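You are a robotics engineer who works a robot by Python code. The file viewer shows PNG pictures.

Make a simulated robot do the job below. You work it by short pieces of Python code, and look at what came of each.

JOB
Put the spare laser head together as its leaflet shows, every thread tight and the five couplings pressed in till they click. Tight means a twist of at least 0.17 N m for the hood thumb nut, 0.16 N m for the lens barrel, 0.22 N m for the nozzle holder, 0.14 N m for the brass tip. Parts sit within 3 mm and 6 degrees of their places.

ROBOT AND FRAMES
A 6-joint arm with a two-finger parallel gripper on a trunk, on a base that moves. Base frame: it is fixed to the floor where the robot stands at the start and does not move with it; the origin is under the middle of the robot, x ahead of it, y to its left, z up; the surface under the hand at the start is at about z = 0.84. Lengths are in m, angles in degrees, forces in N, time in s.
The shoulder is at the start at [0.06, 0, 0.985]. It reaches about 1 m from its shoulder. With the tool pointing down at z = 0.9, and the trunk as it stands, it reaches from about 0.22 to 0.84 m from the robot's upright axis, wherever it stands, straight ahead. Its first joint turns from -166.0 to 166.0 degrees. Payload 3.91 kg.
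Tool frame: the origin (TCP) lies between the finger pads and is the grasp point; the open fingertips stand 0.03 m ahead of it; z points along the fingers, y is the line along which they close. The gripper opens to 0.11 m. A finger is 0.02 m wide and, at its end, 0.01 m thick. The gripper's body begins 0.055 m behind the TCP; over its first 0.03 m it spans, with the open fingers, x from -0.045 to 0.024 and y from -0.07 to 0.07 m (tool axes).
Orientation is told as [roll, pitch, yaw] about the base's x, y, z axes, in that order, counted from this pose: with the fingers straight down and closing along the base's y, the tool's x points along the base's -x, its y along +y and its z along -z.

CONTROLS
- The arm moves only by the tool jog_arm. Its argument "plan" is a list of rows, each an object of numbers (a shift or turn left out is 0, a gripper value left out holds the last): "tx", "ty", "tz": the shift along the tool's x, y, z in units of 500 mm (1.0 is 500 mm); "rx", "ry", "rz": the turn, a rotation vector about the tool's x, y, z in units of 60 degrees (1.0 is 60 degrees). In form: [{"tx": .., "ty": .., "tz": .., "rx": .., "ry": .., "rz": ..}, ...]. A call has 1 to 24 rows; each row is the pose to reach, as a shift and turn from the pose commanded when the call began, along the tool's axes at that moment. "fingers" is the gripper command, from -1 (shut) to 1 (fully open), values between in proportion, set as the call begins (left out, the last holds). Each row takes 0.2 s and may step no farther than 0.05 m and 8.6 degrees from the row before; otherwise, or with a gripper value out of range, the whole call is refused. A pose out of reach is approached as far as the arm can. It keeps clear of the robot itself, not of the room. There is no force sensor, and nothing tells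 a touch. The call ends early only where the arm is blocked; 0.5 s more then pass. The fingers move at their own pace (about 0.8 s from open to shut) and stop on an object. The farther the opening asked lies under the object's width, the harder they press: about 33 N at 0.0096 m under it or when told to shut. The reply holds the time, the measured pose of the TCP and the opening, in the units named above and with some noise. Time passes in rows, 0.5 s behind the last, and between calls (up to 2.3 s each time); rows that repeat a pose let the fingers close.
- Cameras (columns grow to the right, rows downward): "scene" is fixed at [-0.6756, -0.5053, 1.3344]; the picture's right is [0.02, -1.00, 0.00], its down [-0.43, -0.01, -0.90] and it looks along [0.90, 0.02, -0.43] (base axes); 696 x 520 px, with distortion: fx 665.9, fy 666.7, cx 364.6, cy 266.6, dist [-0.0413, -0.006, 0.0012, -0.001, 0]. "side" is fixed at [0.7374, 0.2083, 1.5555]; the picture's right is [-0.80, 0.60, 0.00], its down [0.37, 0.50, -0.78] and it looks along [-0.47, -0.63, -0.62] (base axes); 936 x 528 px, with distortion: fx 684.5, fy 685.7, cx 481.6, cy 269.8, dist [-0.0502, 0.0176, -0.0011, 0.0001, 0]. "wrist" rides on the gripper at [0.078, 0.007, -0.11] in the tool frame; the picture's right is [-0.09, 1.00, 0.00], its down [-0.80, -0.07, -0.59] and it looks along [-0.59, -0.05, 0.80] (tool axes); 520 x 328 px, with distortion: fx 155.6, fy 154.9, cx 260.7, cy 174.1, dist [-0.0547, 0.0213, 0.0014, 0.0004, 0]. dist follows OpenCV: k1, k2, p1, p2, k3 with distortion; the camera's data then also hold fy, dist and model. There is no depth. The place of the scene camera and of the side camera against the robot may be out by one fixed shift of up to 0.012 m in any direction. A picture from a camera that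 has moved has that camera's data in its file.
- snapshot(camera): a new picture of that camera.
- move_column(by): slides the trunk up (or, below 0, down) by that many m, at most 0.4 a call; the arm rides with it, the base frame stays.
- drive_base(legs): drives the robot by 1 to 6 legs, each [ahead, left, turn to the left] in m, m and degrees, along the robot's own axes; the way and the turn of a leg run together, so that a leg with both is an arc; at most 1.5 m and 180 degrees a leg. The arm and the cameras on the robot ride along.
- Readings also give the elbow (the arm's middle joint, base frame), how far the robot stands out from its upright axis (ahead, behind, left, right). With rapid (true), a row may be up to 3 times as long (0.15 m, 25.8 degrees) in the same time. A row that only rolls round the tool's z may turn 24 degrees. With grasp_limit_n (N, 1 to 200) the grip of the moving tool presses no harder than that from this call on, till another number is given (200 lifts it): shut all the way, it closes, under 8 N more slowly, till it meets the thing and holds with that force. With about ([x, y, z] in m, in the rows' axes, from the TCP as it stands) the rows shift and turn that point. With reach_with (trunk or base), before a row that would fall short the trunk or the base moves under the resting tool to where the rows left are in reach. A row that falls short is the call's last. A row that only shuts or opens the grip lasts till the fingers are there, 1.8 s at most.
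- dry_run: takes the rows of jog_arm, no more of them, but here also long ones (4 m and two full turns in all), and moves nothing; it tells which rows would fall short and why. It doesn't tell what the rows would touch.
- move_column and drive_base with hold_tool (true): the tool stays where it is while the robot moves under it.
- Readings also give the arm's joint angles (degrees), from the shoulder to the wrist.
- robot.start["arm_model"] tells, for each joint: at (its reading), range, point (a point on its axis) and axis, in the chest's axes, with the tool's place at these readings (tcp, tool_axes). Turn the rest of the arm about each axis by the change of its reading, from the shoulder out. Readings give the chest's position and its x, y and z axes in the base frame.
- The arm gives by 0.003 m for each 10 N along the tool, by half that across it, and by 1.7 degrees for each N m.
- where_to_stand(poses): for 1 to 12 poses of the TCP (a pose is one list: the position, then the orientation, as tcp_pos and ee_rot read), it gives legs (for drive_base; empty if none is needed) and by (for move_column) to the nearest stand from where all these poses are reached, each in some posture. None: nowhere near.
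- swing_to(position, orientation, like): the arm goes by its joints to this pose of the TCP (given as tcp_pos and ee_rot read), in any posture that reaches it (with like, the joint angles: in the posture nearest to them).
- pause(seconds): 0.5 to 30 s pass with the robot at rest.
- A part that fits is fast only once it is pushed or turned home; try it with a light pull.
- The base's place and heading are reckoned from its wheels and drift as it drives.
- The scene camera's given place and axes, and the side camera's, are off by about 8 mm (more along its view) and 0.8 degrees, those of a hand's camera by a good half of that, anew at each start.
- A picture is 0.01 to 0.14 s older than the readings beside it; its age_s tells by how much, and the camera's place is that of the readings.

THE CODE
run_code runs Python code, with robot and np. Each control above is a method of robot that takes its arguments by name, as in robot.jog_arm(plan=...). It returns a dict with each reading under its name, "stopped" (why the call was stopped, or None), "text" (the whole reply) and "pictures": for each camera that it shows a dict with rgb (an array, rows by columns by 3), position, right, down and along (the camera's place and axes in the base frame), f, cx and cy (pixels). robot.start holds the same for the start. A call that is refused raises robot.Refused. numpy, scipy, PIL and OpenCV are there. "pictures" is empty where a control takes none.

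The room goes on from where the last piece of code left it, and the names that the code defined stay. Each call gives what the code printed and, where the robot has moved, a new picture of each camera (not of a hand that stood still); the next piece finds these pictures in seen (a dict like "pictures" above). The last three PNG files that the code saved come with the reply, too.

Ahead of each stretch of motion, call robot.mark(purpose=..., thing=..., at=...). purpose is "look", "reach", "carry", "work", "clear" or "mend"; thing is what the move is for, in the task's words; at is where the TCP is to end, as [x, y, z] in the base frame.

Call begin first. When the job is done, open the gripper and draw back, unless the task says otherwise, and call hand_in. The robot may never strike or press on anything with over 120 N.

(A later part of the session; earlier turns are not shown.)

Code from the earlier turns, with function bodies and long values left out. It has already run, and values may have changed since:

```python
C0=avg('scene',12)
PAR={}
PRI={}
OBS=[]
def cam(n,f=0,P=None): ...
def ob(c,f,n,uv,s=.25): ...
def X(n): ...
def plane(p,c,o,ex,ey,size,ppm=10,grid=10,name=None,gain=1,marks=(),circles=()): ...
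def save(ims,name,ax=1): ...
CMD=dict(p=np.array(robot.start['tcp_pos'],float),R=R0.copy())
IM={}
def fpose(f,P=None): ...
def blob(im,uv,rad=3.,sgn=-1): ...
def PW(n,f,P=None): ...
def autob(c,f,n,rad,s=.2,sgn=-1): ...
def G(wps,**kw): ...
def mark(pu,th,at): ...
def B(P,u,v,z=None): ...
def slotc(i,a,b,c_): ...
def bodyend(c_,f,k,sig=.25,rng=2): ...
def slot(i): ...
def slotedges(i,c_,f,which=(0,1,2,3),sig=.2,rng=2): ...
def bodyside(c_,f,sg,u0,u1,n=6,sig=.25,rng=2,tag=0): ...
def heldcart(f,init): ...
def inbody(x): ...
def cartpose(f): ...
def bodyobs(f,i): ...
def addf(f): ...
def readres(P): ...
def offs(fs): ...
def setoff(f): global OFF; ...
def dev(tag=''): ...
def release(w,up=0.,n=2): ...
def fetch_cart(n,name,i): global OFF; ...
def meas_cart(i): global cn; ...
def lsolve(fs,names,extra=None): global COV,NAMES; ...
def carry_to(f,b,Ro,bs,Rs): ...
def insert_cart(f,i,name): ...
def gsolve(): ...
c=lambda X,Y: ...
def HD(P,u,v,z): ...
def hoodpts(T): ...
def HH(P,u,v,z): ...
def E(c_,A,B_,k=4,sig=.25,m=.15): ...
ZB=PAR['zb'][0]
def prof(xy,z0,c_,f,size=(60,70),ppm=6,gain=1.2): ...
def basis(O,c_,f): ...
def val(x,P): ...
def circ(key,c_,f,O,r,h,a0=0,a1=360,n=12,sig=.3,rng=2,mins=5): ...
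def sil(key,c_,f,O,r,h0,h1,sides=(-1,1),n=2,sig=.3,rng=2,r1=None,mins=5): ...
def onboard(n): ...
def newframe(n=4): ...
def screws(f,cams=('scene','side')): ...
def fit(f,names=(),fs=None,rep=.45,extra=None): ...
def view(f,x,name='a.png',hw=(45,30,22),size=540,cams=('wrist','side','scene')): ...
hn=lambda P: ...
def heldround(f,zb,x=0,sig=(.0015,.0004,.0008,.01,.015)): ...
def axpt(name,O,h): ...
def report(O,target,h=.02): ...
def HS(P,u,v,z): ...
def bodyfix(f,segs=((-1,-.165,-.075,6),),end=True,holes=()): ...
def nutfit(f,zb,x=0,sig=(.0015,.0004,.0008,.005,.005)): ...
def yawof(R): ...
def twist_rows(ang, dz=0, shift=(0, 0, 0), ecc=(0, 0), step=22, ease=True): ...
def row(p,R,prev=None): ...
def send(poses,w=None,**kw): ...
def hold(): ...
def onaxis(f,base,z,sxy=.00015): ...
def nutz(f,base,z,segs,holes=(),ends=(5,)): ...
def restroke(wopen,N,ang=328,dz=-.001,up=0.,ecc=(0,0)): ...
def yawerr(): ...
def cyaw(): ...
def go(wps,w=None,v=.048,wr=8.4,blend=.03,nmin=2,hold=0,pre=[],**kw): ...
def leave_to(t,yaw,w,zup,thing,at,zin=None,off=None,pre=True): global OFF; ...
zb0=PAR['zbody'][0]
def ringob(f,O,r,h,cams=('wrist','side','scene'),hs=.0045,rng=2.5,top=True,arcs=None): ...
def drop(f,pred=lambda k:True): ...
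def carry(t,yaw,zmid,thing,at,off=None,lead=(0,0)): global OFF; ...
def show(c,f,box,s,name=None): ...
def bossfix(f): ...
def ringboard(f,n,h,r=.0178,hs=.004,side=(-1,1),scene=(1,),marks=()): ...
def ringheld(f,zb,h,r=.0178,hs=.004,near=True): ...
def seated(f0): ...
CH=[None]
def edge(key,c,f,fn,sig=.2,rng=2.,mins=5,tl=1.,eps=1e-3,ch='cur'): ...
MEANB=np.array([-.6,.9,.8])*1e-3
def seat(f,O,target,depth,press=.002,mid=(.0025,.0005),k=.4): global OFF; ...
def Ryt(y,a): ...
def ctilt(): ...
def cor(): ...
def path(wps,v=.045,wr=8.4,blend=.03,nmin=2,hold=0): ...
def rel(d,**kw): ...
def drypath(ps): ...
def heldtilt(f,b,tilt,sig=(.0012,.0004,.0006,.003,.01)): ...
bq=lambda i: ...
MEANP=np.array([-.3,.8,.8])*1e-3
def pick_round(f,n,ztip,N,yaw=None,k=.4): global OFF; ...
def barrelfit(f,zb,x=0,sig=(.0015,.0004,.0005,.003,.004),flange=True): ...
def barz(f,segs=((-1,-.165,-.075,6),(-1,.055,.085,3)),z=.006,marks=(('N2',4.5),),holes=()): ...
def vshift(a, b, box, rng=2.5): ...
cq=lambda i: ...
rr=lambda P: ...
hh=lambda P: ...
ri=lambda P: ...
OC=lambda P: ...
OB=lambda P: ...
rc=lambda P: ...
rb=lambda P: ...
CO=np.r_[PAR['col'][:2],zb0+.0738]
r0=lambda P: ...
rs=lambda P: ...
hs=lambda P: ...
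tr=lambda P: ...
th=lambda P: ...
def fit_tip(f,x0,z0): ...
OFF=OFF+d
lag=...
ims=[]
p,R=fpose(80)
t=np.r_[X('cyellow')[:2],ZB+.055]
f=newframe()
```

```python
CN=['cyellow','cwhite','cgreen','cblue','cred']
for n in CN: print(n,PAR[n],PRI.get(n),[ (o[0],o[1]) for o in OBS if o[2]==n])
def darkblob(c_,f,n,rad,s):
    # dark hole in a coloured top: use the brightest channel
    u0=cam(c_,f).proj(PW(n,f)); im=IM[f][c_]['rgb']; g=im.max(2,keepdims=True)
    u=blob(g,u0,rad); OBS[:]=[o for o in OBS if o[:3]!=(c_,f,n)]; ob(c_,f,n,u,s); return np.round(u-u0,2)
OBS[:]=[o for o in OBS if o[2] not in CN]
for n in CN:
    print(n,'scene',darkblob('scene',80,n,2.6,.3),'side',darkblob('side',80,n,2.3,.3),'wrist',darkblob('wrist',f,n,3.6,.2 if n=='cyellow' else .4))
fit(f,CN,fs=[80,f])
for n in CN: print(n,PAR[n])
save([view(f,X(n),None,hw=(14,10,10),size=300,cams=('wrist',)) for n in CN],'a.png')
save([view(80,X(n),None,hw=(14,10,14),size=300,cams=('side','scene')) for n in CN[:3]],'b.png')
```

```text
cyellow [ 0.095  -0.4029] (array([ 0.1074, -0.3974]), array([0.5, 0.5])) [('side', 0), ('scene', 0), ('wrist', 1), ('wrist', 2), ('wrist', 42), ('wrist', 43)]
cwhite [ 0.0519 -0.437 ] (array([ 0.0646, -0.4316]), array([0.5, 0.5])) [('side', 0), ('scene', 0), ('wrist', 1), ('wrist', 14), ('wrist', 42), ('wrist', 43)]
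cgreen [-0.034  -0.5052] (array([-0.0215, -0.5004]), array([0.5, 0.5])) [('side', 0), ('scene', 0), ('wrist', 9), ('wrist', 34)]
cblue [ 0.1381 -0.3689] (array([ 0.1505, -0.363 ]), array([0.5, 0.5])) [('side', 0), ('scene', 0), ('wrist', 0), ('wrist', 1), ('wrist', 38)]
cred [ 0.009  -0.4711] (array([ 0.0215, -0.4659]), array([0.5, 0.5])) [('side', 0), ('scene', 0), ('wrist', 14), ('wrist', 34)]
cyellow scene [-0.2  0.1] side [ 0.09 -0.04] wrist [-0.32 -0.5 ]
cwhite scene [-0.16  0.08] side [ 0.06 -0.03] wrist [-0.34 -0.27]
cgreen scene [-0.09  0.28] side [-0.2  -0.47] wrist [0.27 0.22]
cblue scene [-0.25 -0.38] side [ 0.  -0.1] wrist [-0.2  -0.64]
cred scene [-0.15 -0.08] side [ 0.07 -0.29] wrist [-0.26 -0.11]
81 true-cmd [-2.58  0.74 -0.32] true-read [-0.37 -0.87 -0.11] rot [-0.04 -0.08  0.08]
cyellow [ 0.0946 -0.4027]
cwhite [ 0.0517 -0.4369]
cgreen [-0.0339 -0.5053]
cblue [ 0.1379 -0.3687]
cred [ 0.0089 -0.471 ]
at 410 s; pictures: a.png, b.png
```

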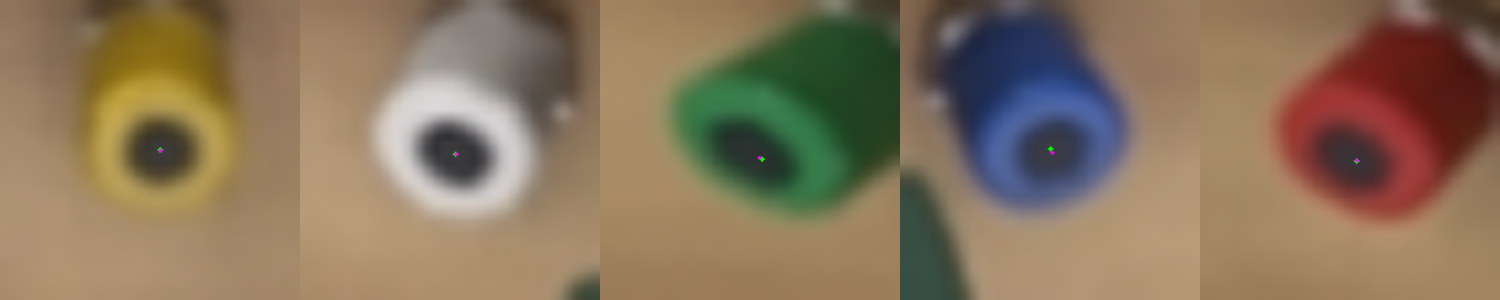

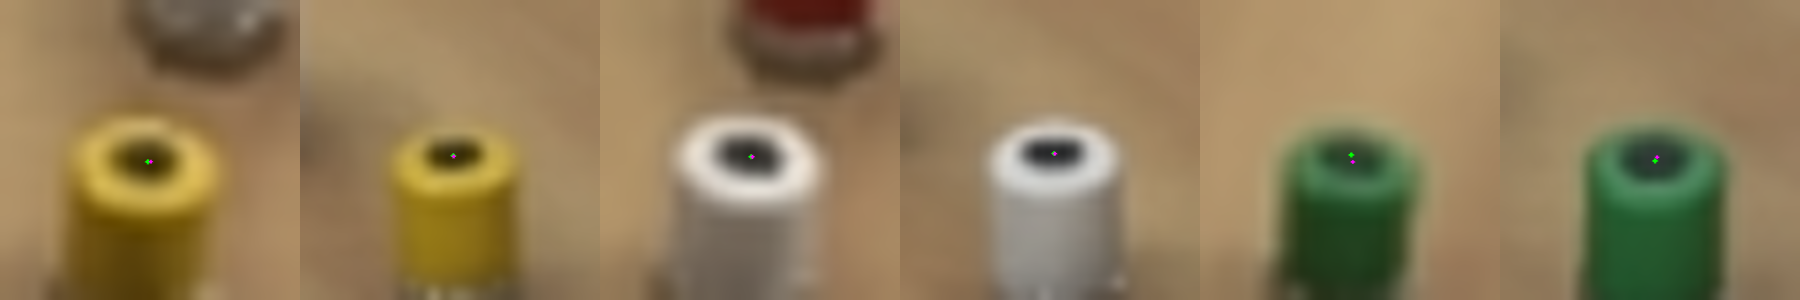

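```python
mark('reach','yellow coupling',np.r_[X('cyellow')[:2],ZB+.038])
fg,zb_=pick_round(f,'cyellow',.0075,18)
view(fg,X('cyellow'),hw=(40,24,28))
```

```text
OFF [-2.5812  0.7359 -0.3197]
t411.0 tcp [ 0.0941 -0.4014  0.8952] rot [0.0, 0.0, -43.9] err mm [-2.1  2.1 -0.2] deg [0.  0.  0.1] w 0.04 j7 -31.8 chest z 0.984 
    dev mm [0.1  1.22 0.23]
t412.7 tcp [ 0.0939 -0.4017  0.8951] rot [0.1, -0.1, -43.9] err mm [-2.3  1.8 -0.3] deg [ 0.   -0.14  0.1 ] w 0.0148 j7 -31.9 chest z 0.984 
    dev mm [-0.12  0.92  0.12]
frame 82 cam-derived [ 0.0954 -0.4023  0.8951] [  0.2773  -0.0946 -44.0339]
82 true-cmd [-1.57  1.09  0.18] true-read [ 0.76 -0.69  0.51] rot [ 0.04 -0.17  0.05]
grasp [-0.0001 -0.0004  0.038 ]
at 413 s; pictures: scene, wrist, side, a.png
```

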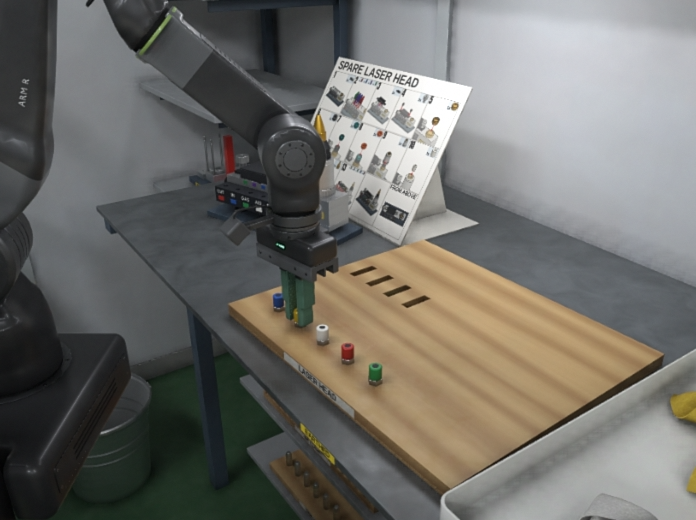

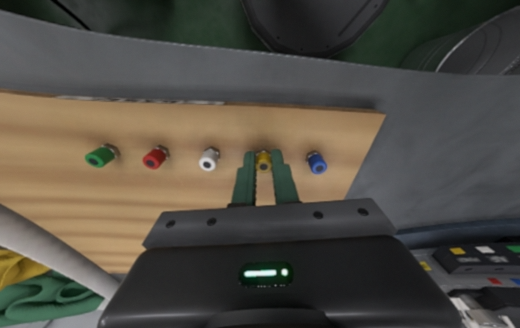

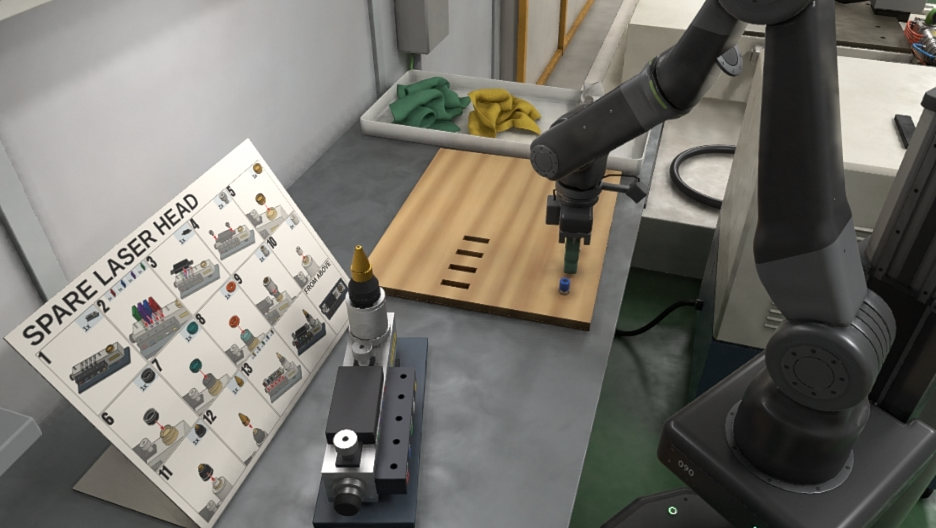

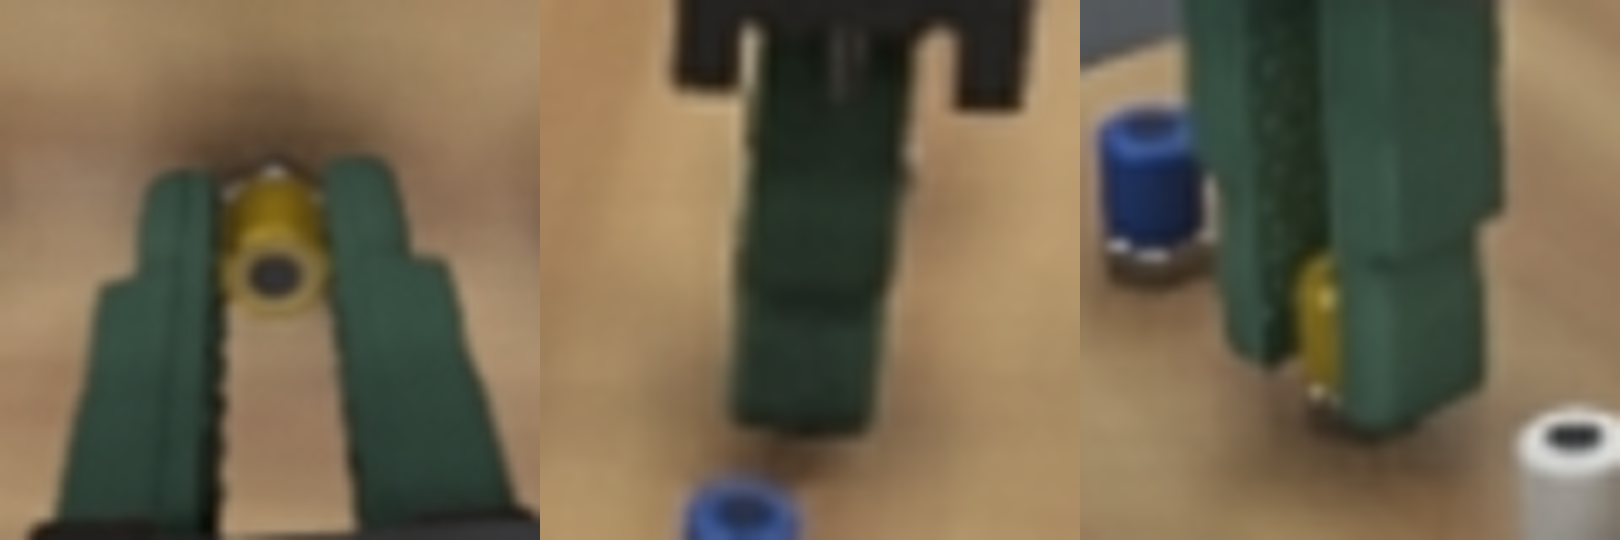

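```python
def carry_c(port,zc,h,yaw,thing,off):
    global OFF
    p0=CMD['p'].copy(); OFF=off.copy(); t=X(port)+[0,0,zc+h]; mark('carry',thing,X(port)+[0,0,zc])
    go([(p0+[0,0,.07],cyaw()),(np.r_[t[:2]-OFF[:2],1.003],None),(t-OFF,yaw)],blend=.035); dev()
zc=zb_[2]
carry_c('h_y',zc,.020,-44,'yellow coupling',MEANB)
f=newframe(); screws(f)
for h in ['h_w','h_g','h_b','h_r']: print(h,autob('wrist',f,h,5,.2))
fit(f)
view(f,X('h_y')+[0,0,.015],hw=(45,28,22))
```

```text
t416.2 tcp [ 0.4552 -0.3269  0.9616] rot [0.1, -0.1, -43.9] err mm [ 0.7  0.9 -0.5] deg [ 0.   -0.14  0.1 ] w 0.0148 j7 11.7 chest z 0.9847 
    dev mm [ 1.08  0.09 -1.86]
frame 83 cam-derived [ 0.4552 -0.3271  0.9602] [  0.2145  -0.0334 -44.0321]
h_w [ 0.39 -0.17]
h_g [ 0.46 -0.1 ]
h_b [ 0.56 -0.1 ]
h_r [0.72 0.08]
83 true-cmd [ 0.24  0.56 -1.09] true-read [-0.49 -0.33 -0.59] rot [ 0.02 -0.12  0.06]
at 416 s; pictures: scene, wrist, side, a.png
```

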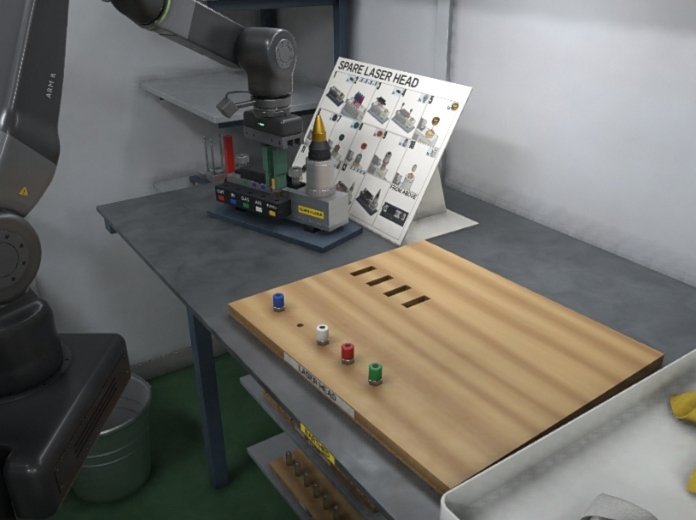

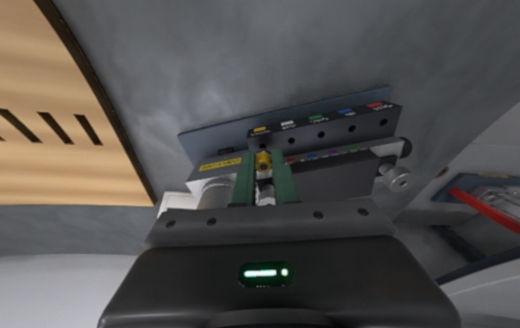

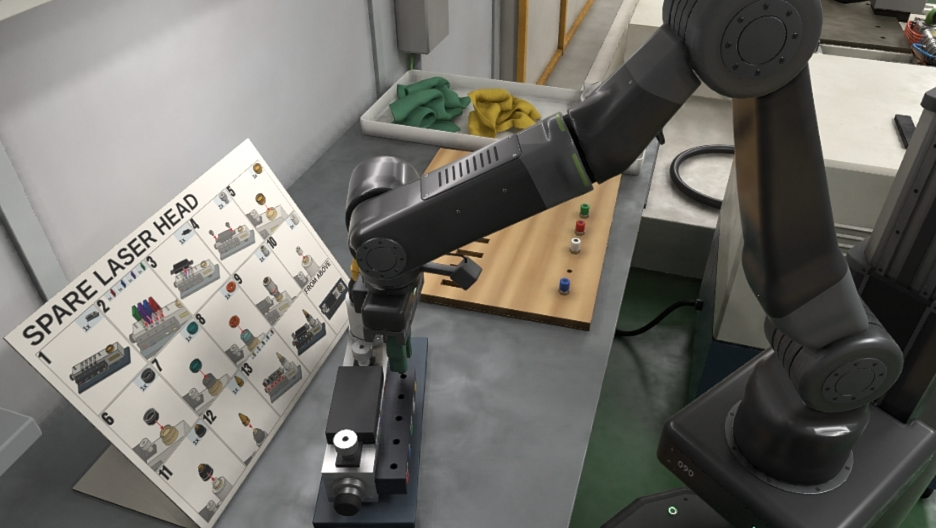

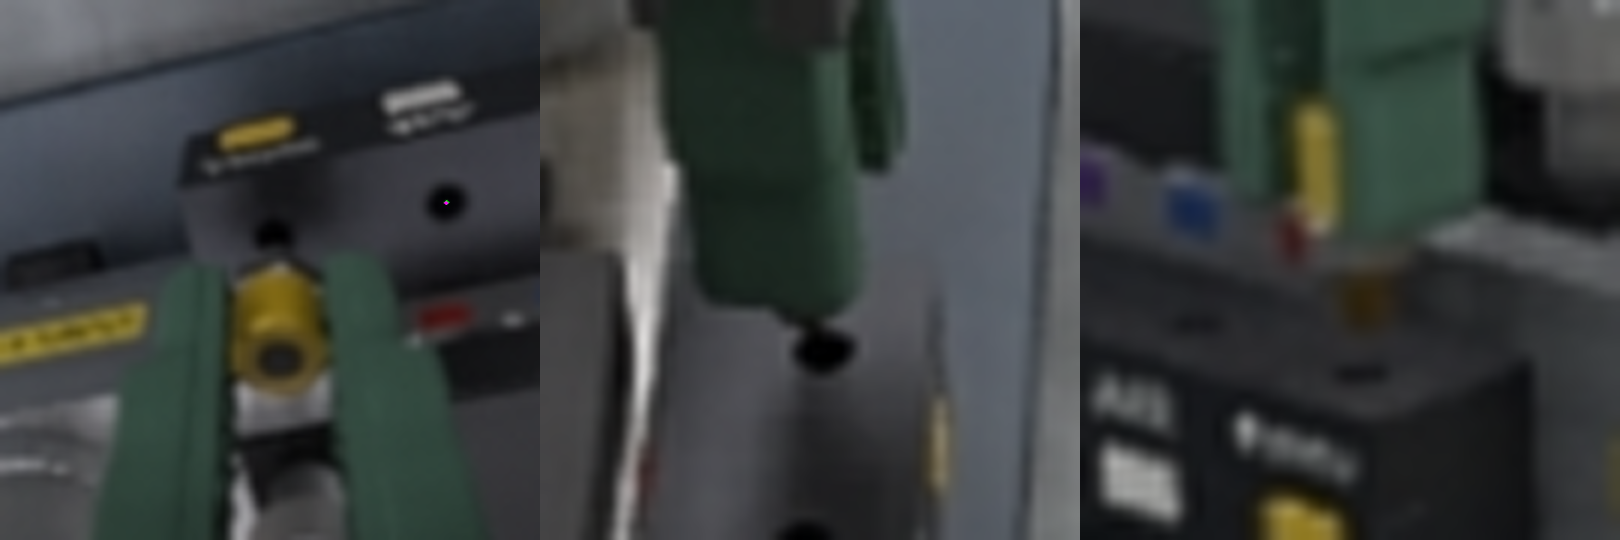

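```python
HC=.0228
def fit_c(f,port,x0,z0,stem=True,L=.011):
    O=heldround(f,z0,x=x0,sig=(.0008,.0003,.0006,.008,.012))
    axpt('ch%d'%f,O,HC); print('top hole',darkblob('wrist',f,'ch%d'%f,3.8,.2))
    if stem:
        CH[0]=(1,0,-1); sil('stem','scene',f,O,.0038,-.008,-.005,rng=1.5,mins=2); CH[0]=None
    fit(f,['hr%d'%f]); print(PAR['hr%d'%f]); report(O,X(port))
    return O
O=fit_c(f,'h_y',zb_[0],zc)
view(f,X('h_y')+[0,0,.015],hw=(28,22,16))
save([prof(X('h_y'),.92,'scene',f,(50,60),10,2.0),prof(X('h_y'),.92,'side',f,(50,60),10,2.5),prof(X('h_y'),.92,'wrist',f,(50,60),10,2.5)],'b.png')
```

```text
top hole [-0.25  0.35]
83 true-cmd [ 0.25  0.56 -1.09] true-read [-0.49 -0.34 -0.59] rot [ 0.02 -0.12  0.06]
[-0.0004 -0.0002  0.0379 -0.0024  0.0008]
bottom [ 0.0647 -1.3205 18.1818] tilt deg (u,v) [-0.23  0.06]
at 416 s; pictures: a.png, b.png
```

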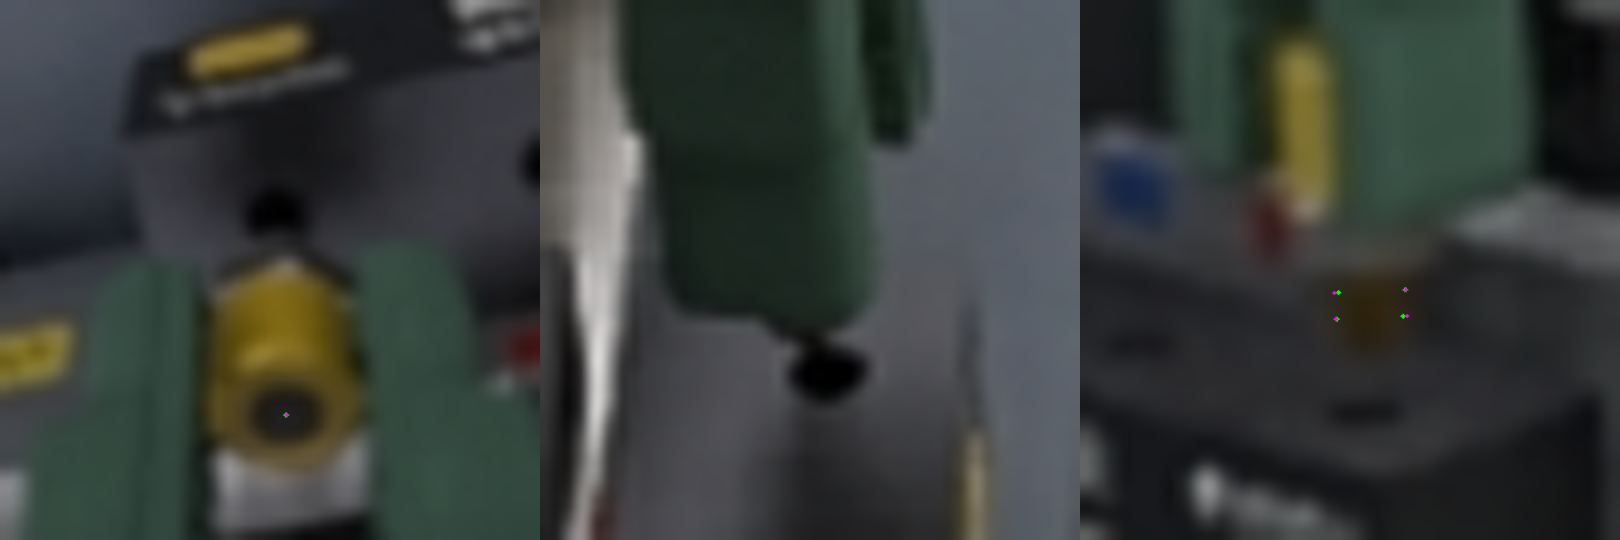

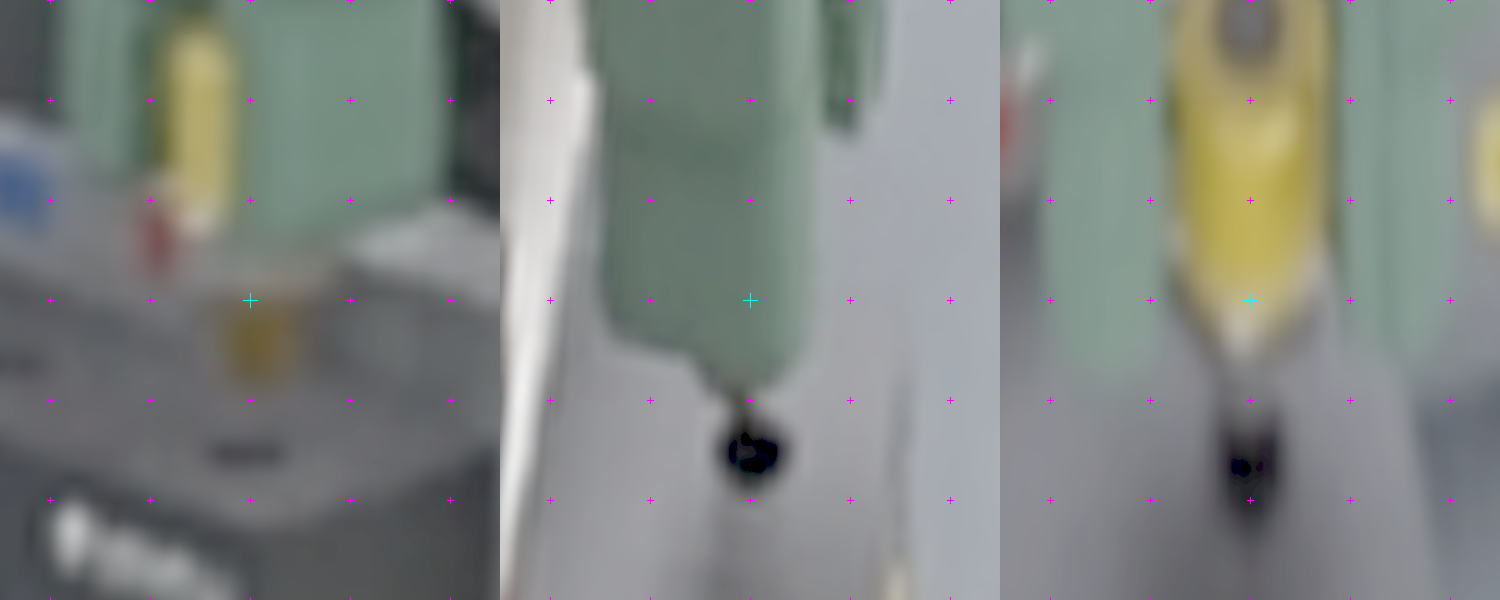

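```python
def approach_c(f,O,port,h,k=.25):
    global OFF
    setoff(f); o,ax=O(PAR); d=k*(MEANB-OFF); OFF=OFF+d; tip=o-ax*.011
    c0=CMD['p']+(X(port)-tip)-d+[0,0,h]; c1=CMD['p'].copy()
    send([(np.r_[c0[:2],(c0[2]+c1[2])/2],CMD['R']),(c0,CMD['R'])]); dev()
def look_c(port,x0,z0,holes,stem=True):
    f=newframe(); screws(f)
    for h in holes: print(h,autob('wrist',f,h,5,.2),end=' ')
    fit(f); O=fit_c(f,port,x0,z0,stem)
    view(f,X(port)+[0,0,.012],hw=(28,22,16))
    save([prof(X(port),.92,'scene',f,(50,60),8,2.0),prof(X(port),.92,'side',f,(50,60),8,2.5),prof(X(port),.92,'wrist',f,(50,60),8,2.5)],'b.png')
    return f,O
approach_c(f,O,'h_y',.002)
f,O=look_c('h_y',-.0003,zc,['h_w','h_g','h_b','h_r'])
```

```text
OFF [ 0.2457  0.5553 -1.0864]
t417.0 tcp [ 0.4541 -0.3268  0.956 ] rot [0.1, 0.0, -43.9] err mm [ 0.6  0.4 -0.4] deg [ 0.07 -0.07  0.1 ] w 0.0148 j7 11.8 chest z 0.9847 
    dev mm [ 0.35  0.47 -0.32]
frame 84 cam-derived [ 0.4542 -0.3257  0.9548] [  0.2397   0.0061 -44.0656]
h_w [-0.12 -0.16] h_g [-0.07 -0.04] h_b [-0.05  0.12] h_r [-0.01  0.27] 84 true-cmd [ 0.49  1.02 -1.05] true-read [-0.08  0.64 -0.61] rot [ 0.07 -0.1   0.04]
top hole [-0.29  0.16]
84 true-cmd [ 0.49  1.01 -1.05] true-read [-0.07  0.63 -0.61] rot [ 0.07 -0.1   0.04]
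[-0.0007 -0.0002  0.0381 -0.0017 -0.0031]
bottom [ 0.4623 -0.3649 12.356 ] tilt deg (u,v) [-0.19  0.23]
at 417 s; pictures: scene, wrist, side, a.png, b.png
```

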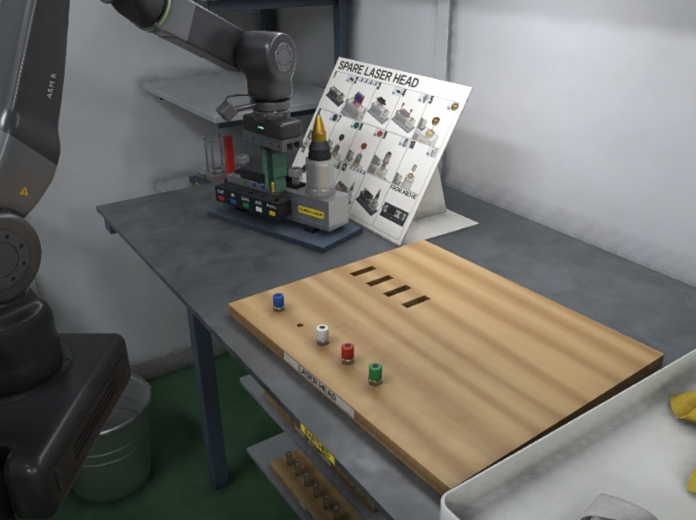

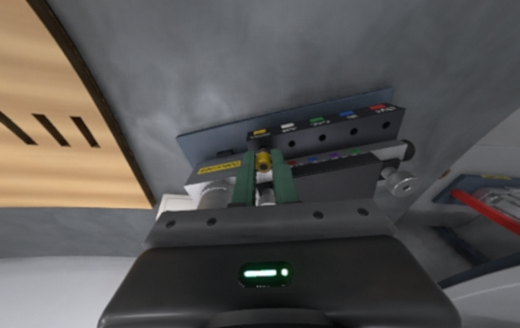

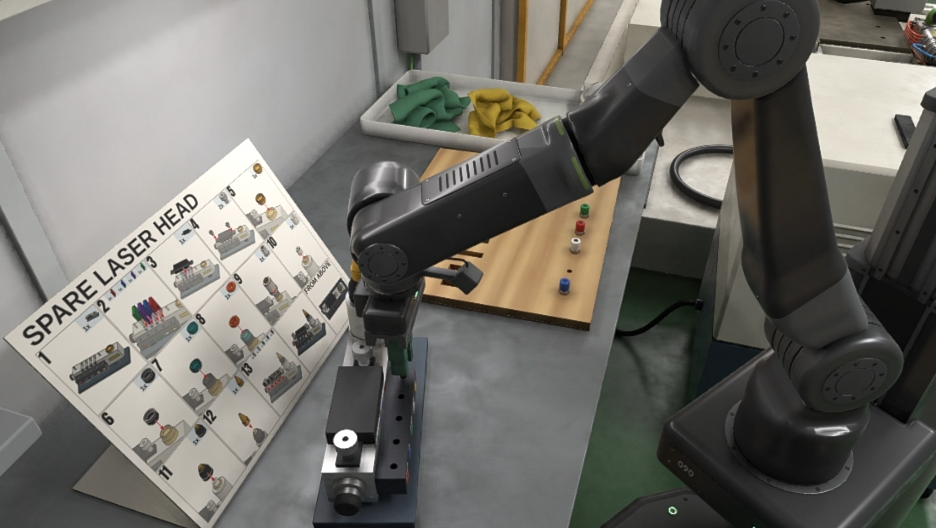

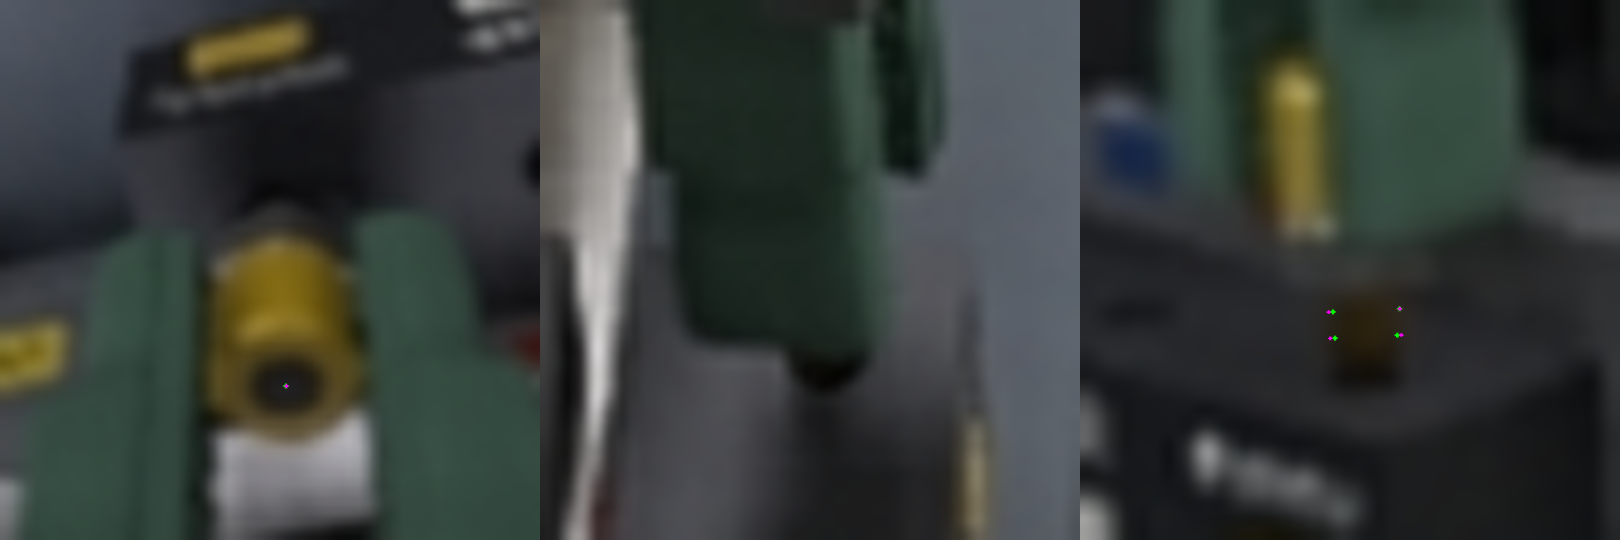

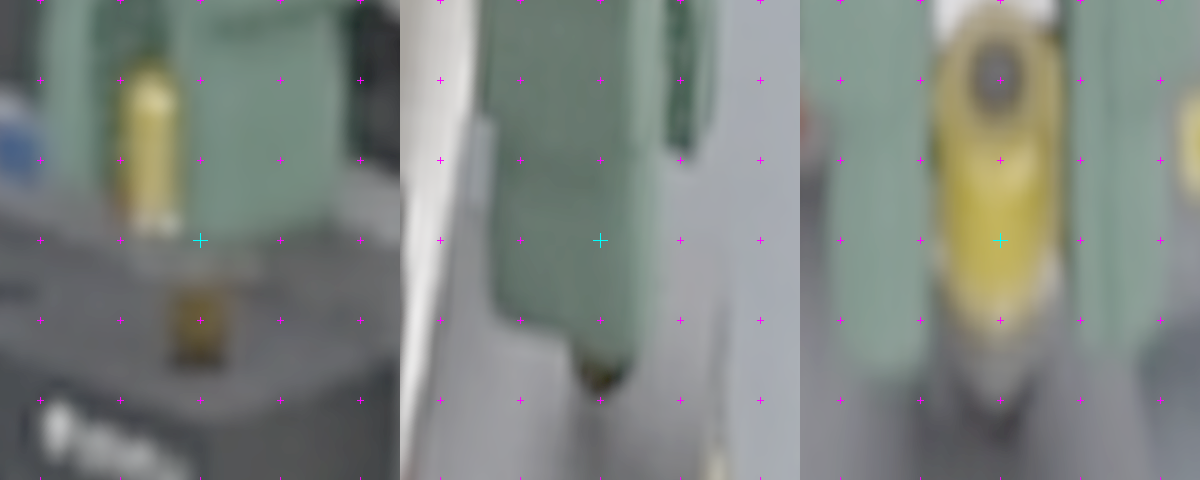

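```python
def insert_c(f,O,port,over,k=.2):
    global OFF,C0
    setoff(f); o,ax=O(PAR); d=k*(MEANB-OFF)*[1,1,0]; OFF=OFF+d; tip=o-ax*.011
    C0=CMD['p']+(X(port)-tip)-d-[0,0,.011]; h0=CMD['p'][2]-C0[2]
    zs=[h0-.0008]+list(np.linspace(h0-.0008,-over,int(np.ceil((h0+over)/.003))+1)[1:])
    send([(C0+[0,0,z],CMD['R']) for z in zs],0,grasp_limit_n=200); dev()
mark('work','yellow coupling',X('h_y')+[0,0,zc])
insert_c(f,O,'h_y',.002)
f,O=look_c('h_y',-.0005,zc,['h_w','h_g','h_b','h_r'],stem=False)
```

```text
OFF [ 0.4943  1.0094 -1.0493]
t418.5 tcp [ 0.4526 -0.3259  0.9473] rot [0.2, -0.5, -44.1] err mm [-0.5  1.4  5.2] deg [-0.2 -0.5 -0.1] w 0.0145 j7 11.5 chest z 0.9849 
    dev mm [-0.95  0.99  6.09]
frame 85 cam-derived [ 0.4528 -0.3252  0.9467] [  0.4407  -0.3315 -43.9324]
h_w [ 0.03 -1.38] h_g [-0.23 -1.25] h_b [-0.59 -1.2 ] h_r [-0.59 -1.12] 85 true-cmd [-0.22  1.2   4.75] true-read [ 0.31 -0.23 -0.47] rot [-0.07 -0.51  0.03]
top hole [-0.34  0.04]
85 true-cmd [-0.22  1.2   4.75] true-read [ 0.31 -0.23 -0.47] rot [-0.07 -0.51  0.03]
[-0.0005 -0.0002  0.038  -0.003   0.    ]
bottom [-0.033   0.4473  3.9634] tilt deg (u,v) [-0.41  0.48]
at 419 s; pictures: scene, wrist, side, a.png, b.png
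```

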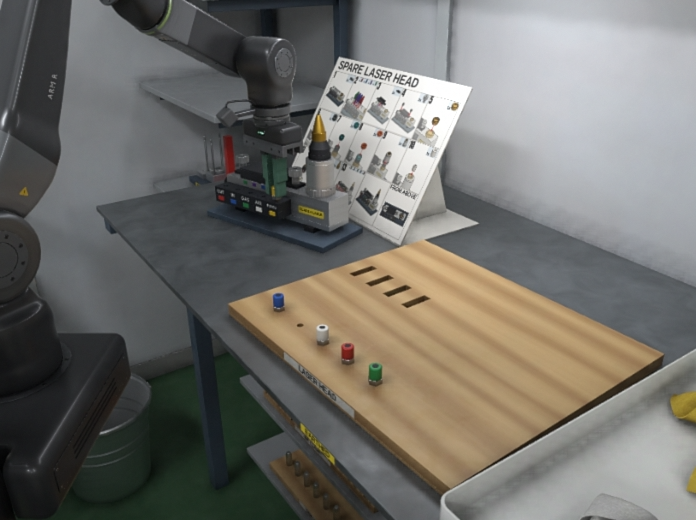

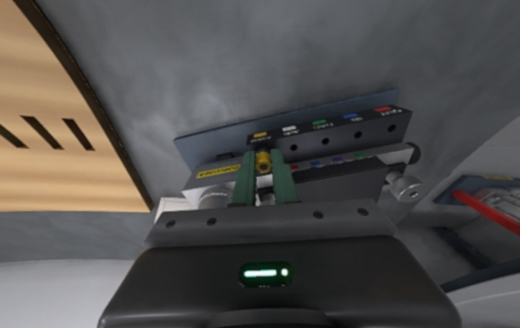

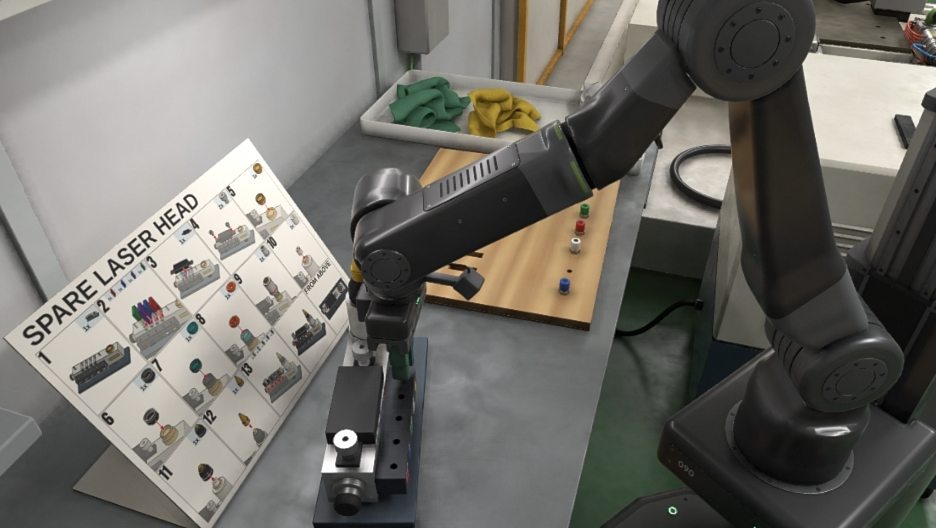

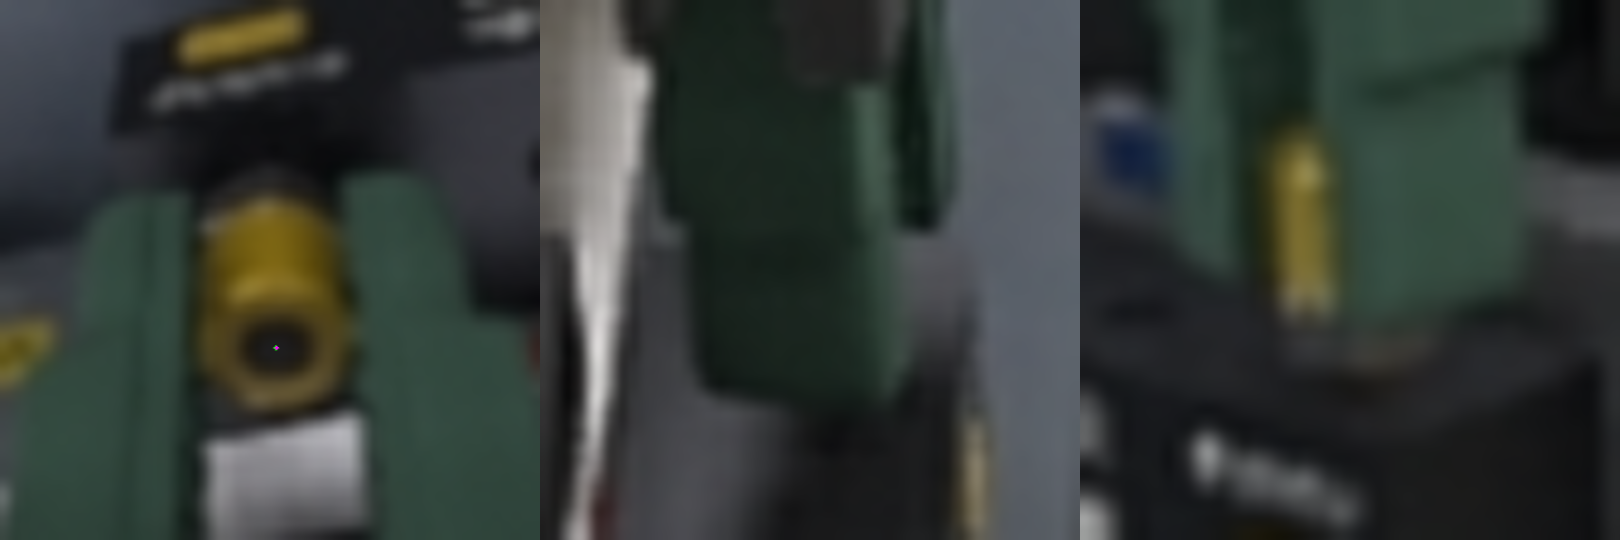

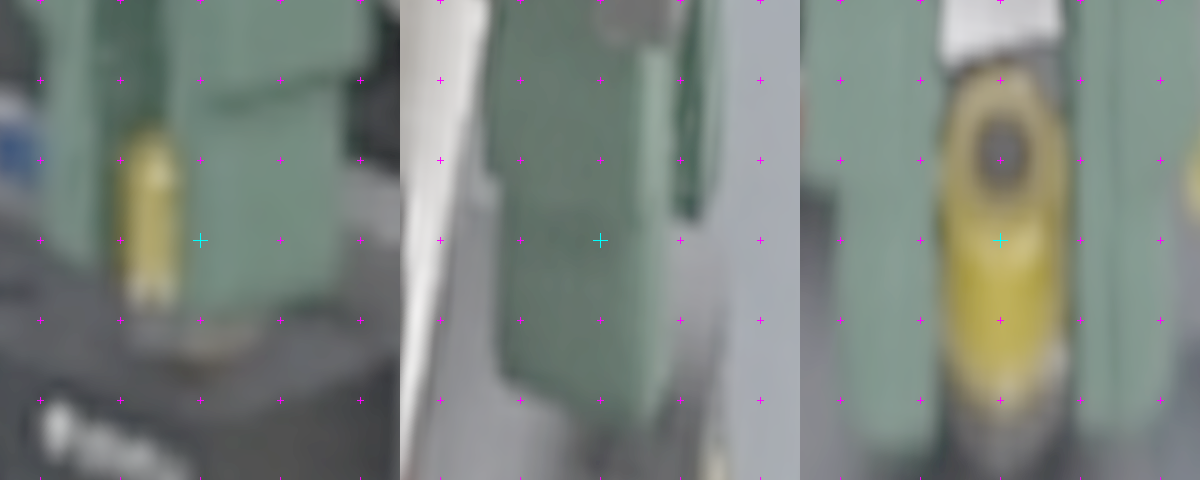

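```python
send([(C0+[0,0,z],CMD['R']) for z in (-.004,-.006)]); dev()
f,O=look_c('h_y',-.0005,zc,['h_w','h_g','h_b','h_r'],stem=False)
```

```text
t419.2 tcp [ 0.4528 -0.3259  0.9431] rot [0.3, -0.2, -44.0] err mm [-0.3  1.4  5. ] deg [ 0.08 -0.35  0.  ] w 0.0145 j7 11.3 chest z 0.9862 
    dev mm [-0.99  1.4   5.77]
frame 86 cam-derived [ 0.4525 -0.3244  0.9423] [  0.5189  -0.0834 -44.0701]
h_w [ 0.25 -2.01] h_g [-0.13 -1.82] h_b [-0.57 -1.74] h_r [-0.61 -1.55] 86 true-cmd [-0.05  0.98  4.93] true-read [ 0.28 -0.44 -0.08] rot [ 0.18 -0.39 -0.02]
top hole [-0.33  0.05]
86 true-cmd [-0.05  0.98  4.93] true-read [ 0.28 -0.44 -0.08] rot [ 0.18 -0.39 -0.02]
[-0.0005 -0.0002  0.038  -0.0029  0.    ]
bottom [-0.0183  0.3435  0.1485] tilt deg (u,v) [-0.54  0.23]
at 419 s; pictures: scene, wrist, side, a.png, b.png
```

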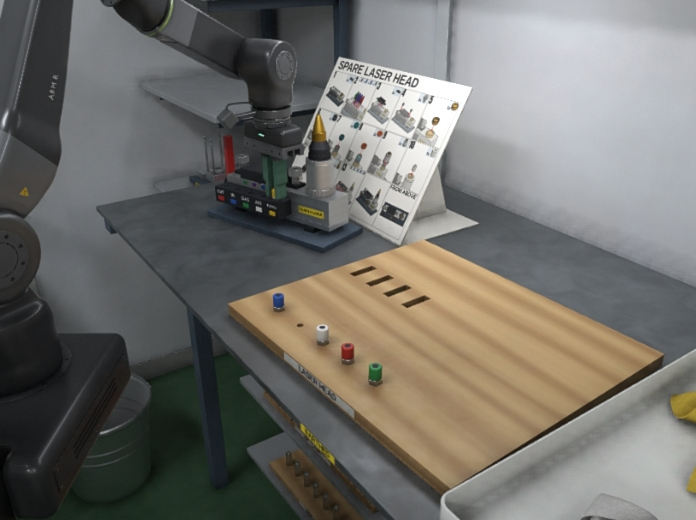

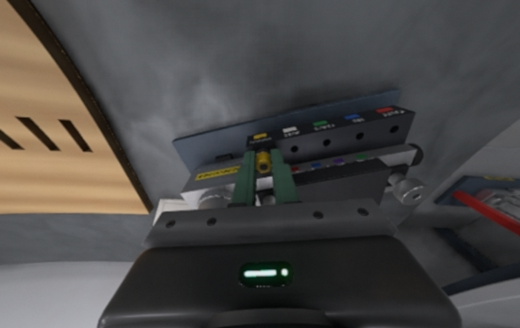

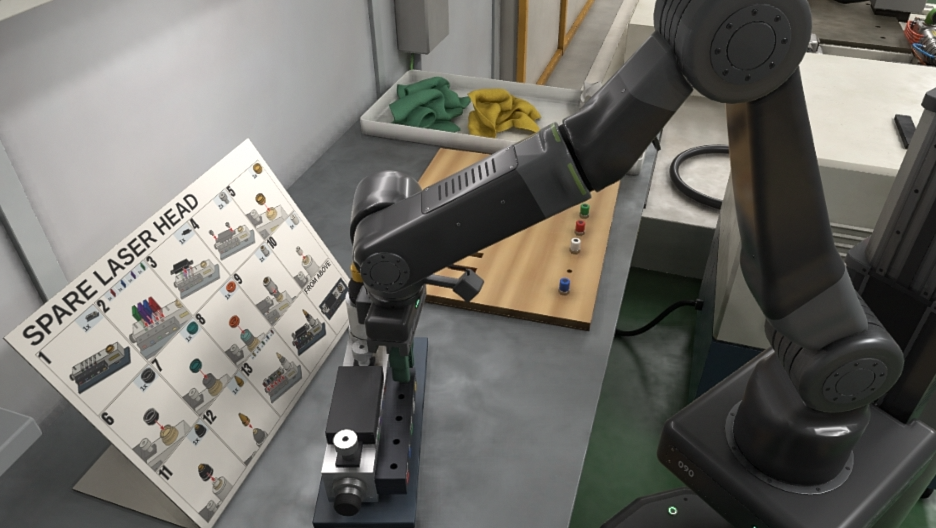

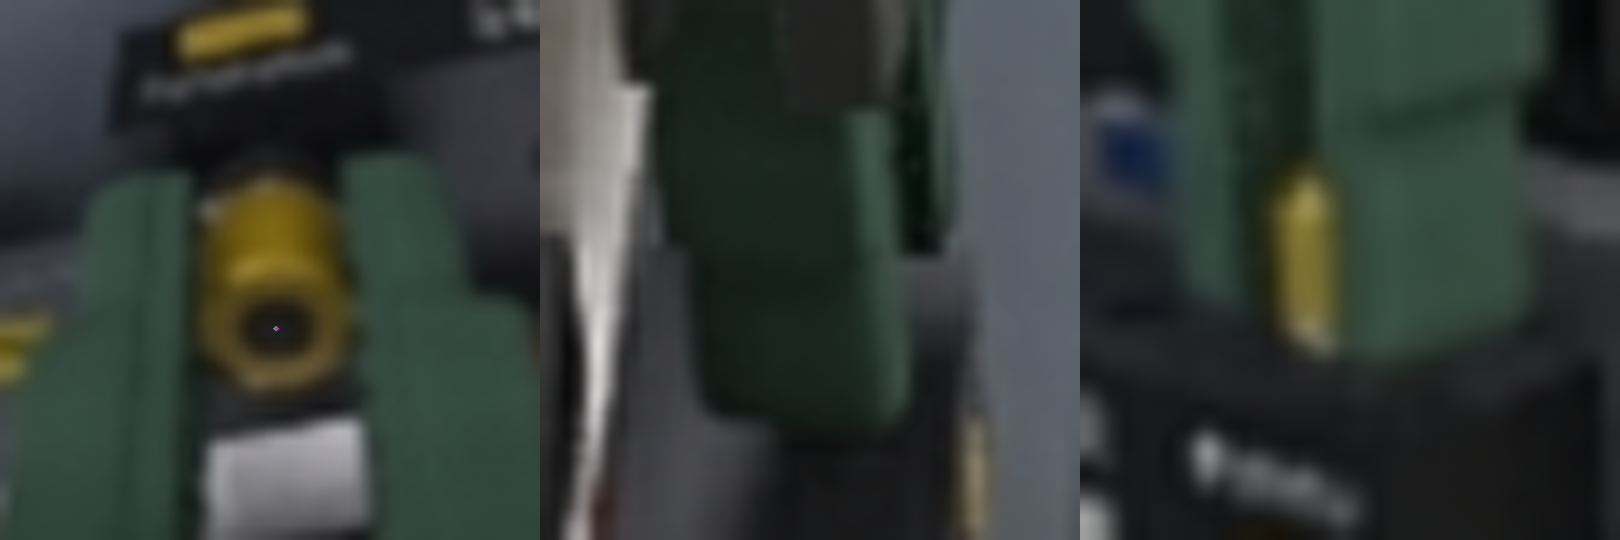

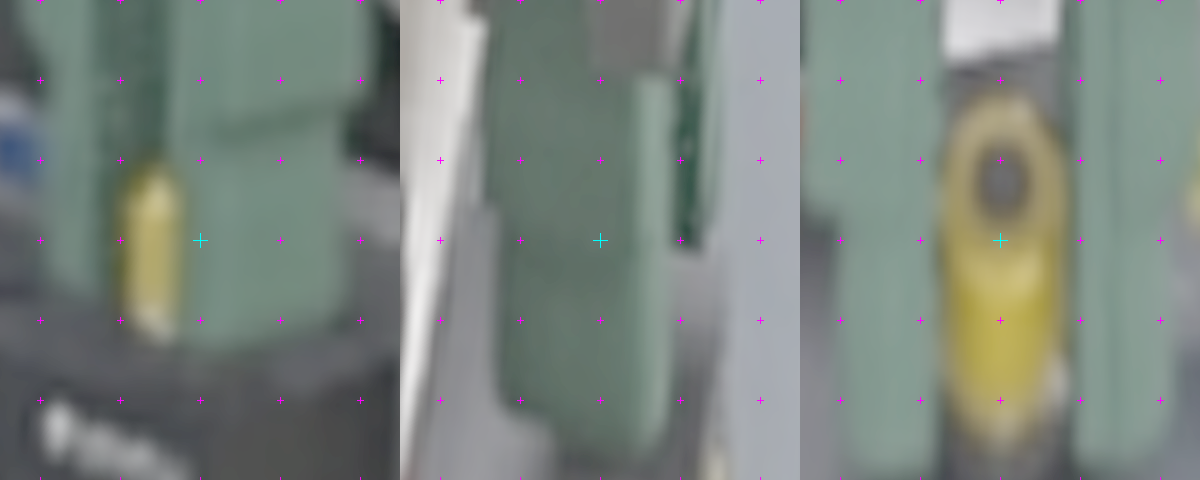

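```python
send([(C0+[0,0,z],CMD['R']) for z in (-.0075,-.0075,-.003,.001,.0025)]); dev()
f,O=look_c('h_y',-.0005,zc,['h_w','h_g','h_b','h_r'],stem=False)
for h in ['h_g','h_b','h_r']:
    u0=cam('side').proj(X(h)); print(h,np.round(blob(IM[f]['side']['rgb'],u0,3.5)-blob(IM[62]['side']['rgb'],u0,3.5),2),end=' ')
```

```text
t420.4 tcp [ 0.4531 -0.3259  0.9431] rot [0.1, 0.0, -44.0] err mm [-0.   1.4 -3.5] deg [ 0.07 -0.07 -0.  ] w 0.0145 j7 11.6 chest z 0.9838 
    dev mm [ 0.02  0.16 -2.64]
frame 87 cam-derived [ 0.4542 -0.3268  0.9424] [  0.265    0.1777 -44.0403]
h_w [ 0.42 -0.04] h_g [0.5  0.09] h_b [0.42 0.15] h_r [0.67 0.24] 87 true-cmd [ 0.25  0.91 -3.46] true-read [ 0.28 -0.51  0.02] rot [ 0.17 -0.04  0.02]
top hole [-0.32  0.02]
87 true-cmd [ 0.25  0.91 -3.46] true-read [ 0.28 -0.51  0.02] rot [ 0.17 -0.04  0.02]
[-0.0005 -0.0002  0.038  -0.0028 -0.0001]
bottom [-0.0267  0.2618  0.2419] tilt deg (u,v) [-0.31 -0.04]
h_g [-0.01 -0.  ] h_b [-0.13  0.01] h_r [-0.    0.01]
at 420 s; pictures: scene, wrist, side, a.png, b.png
```

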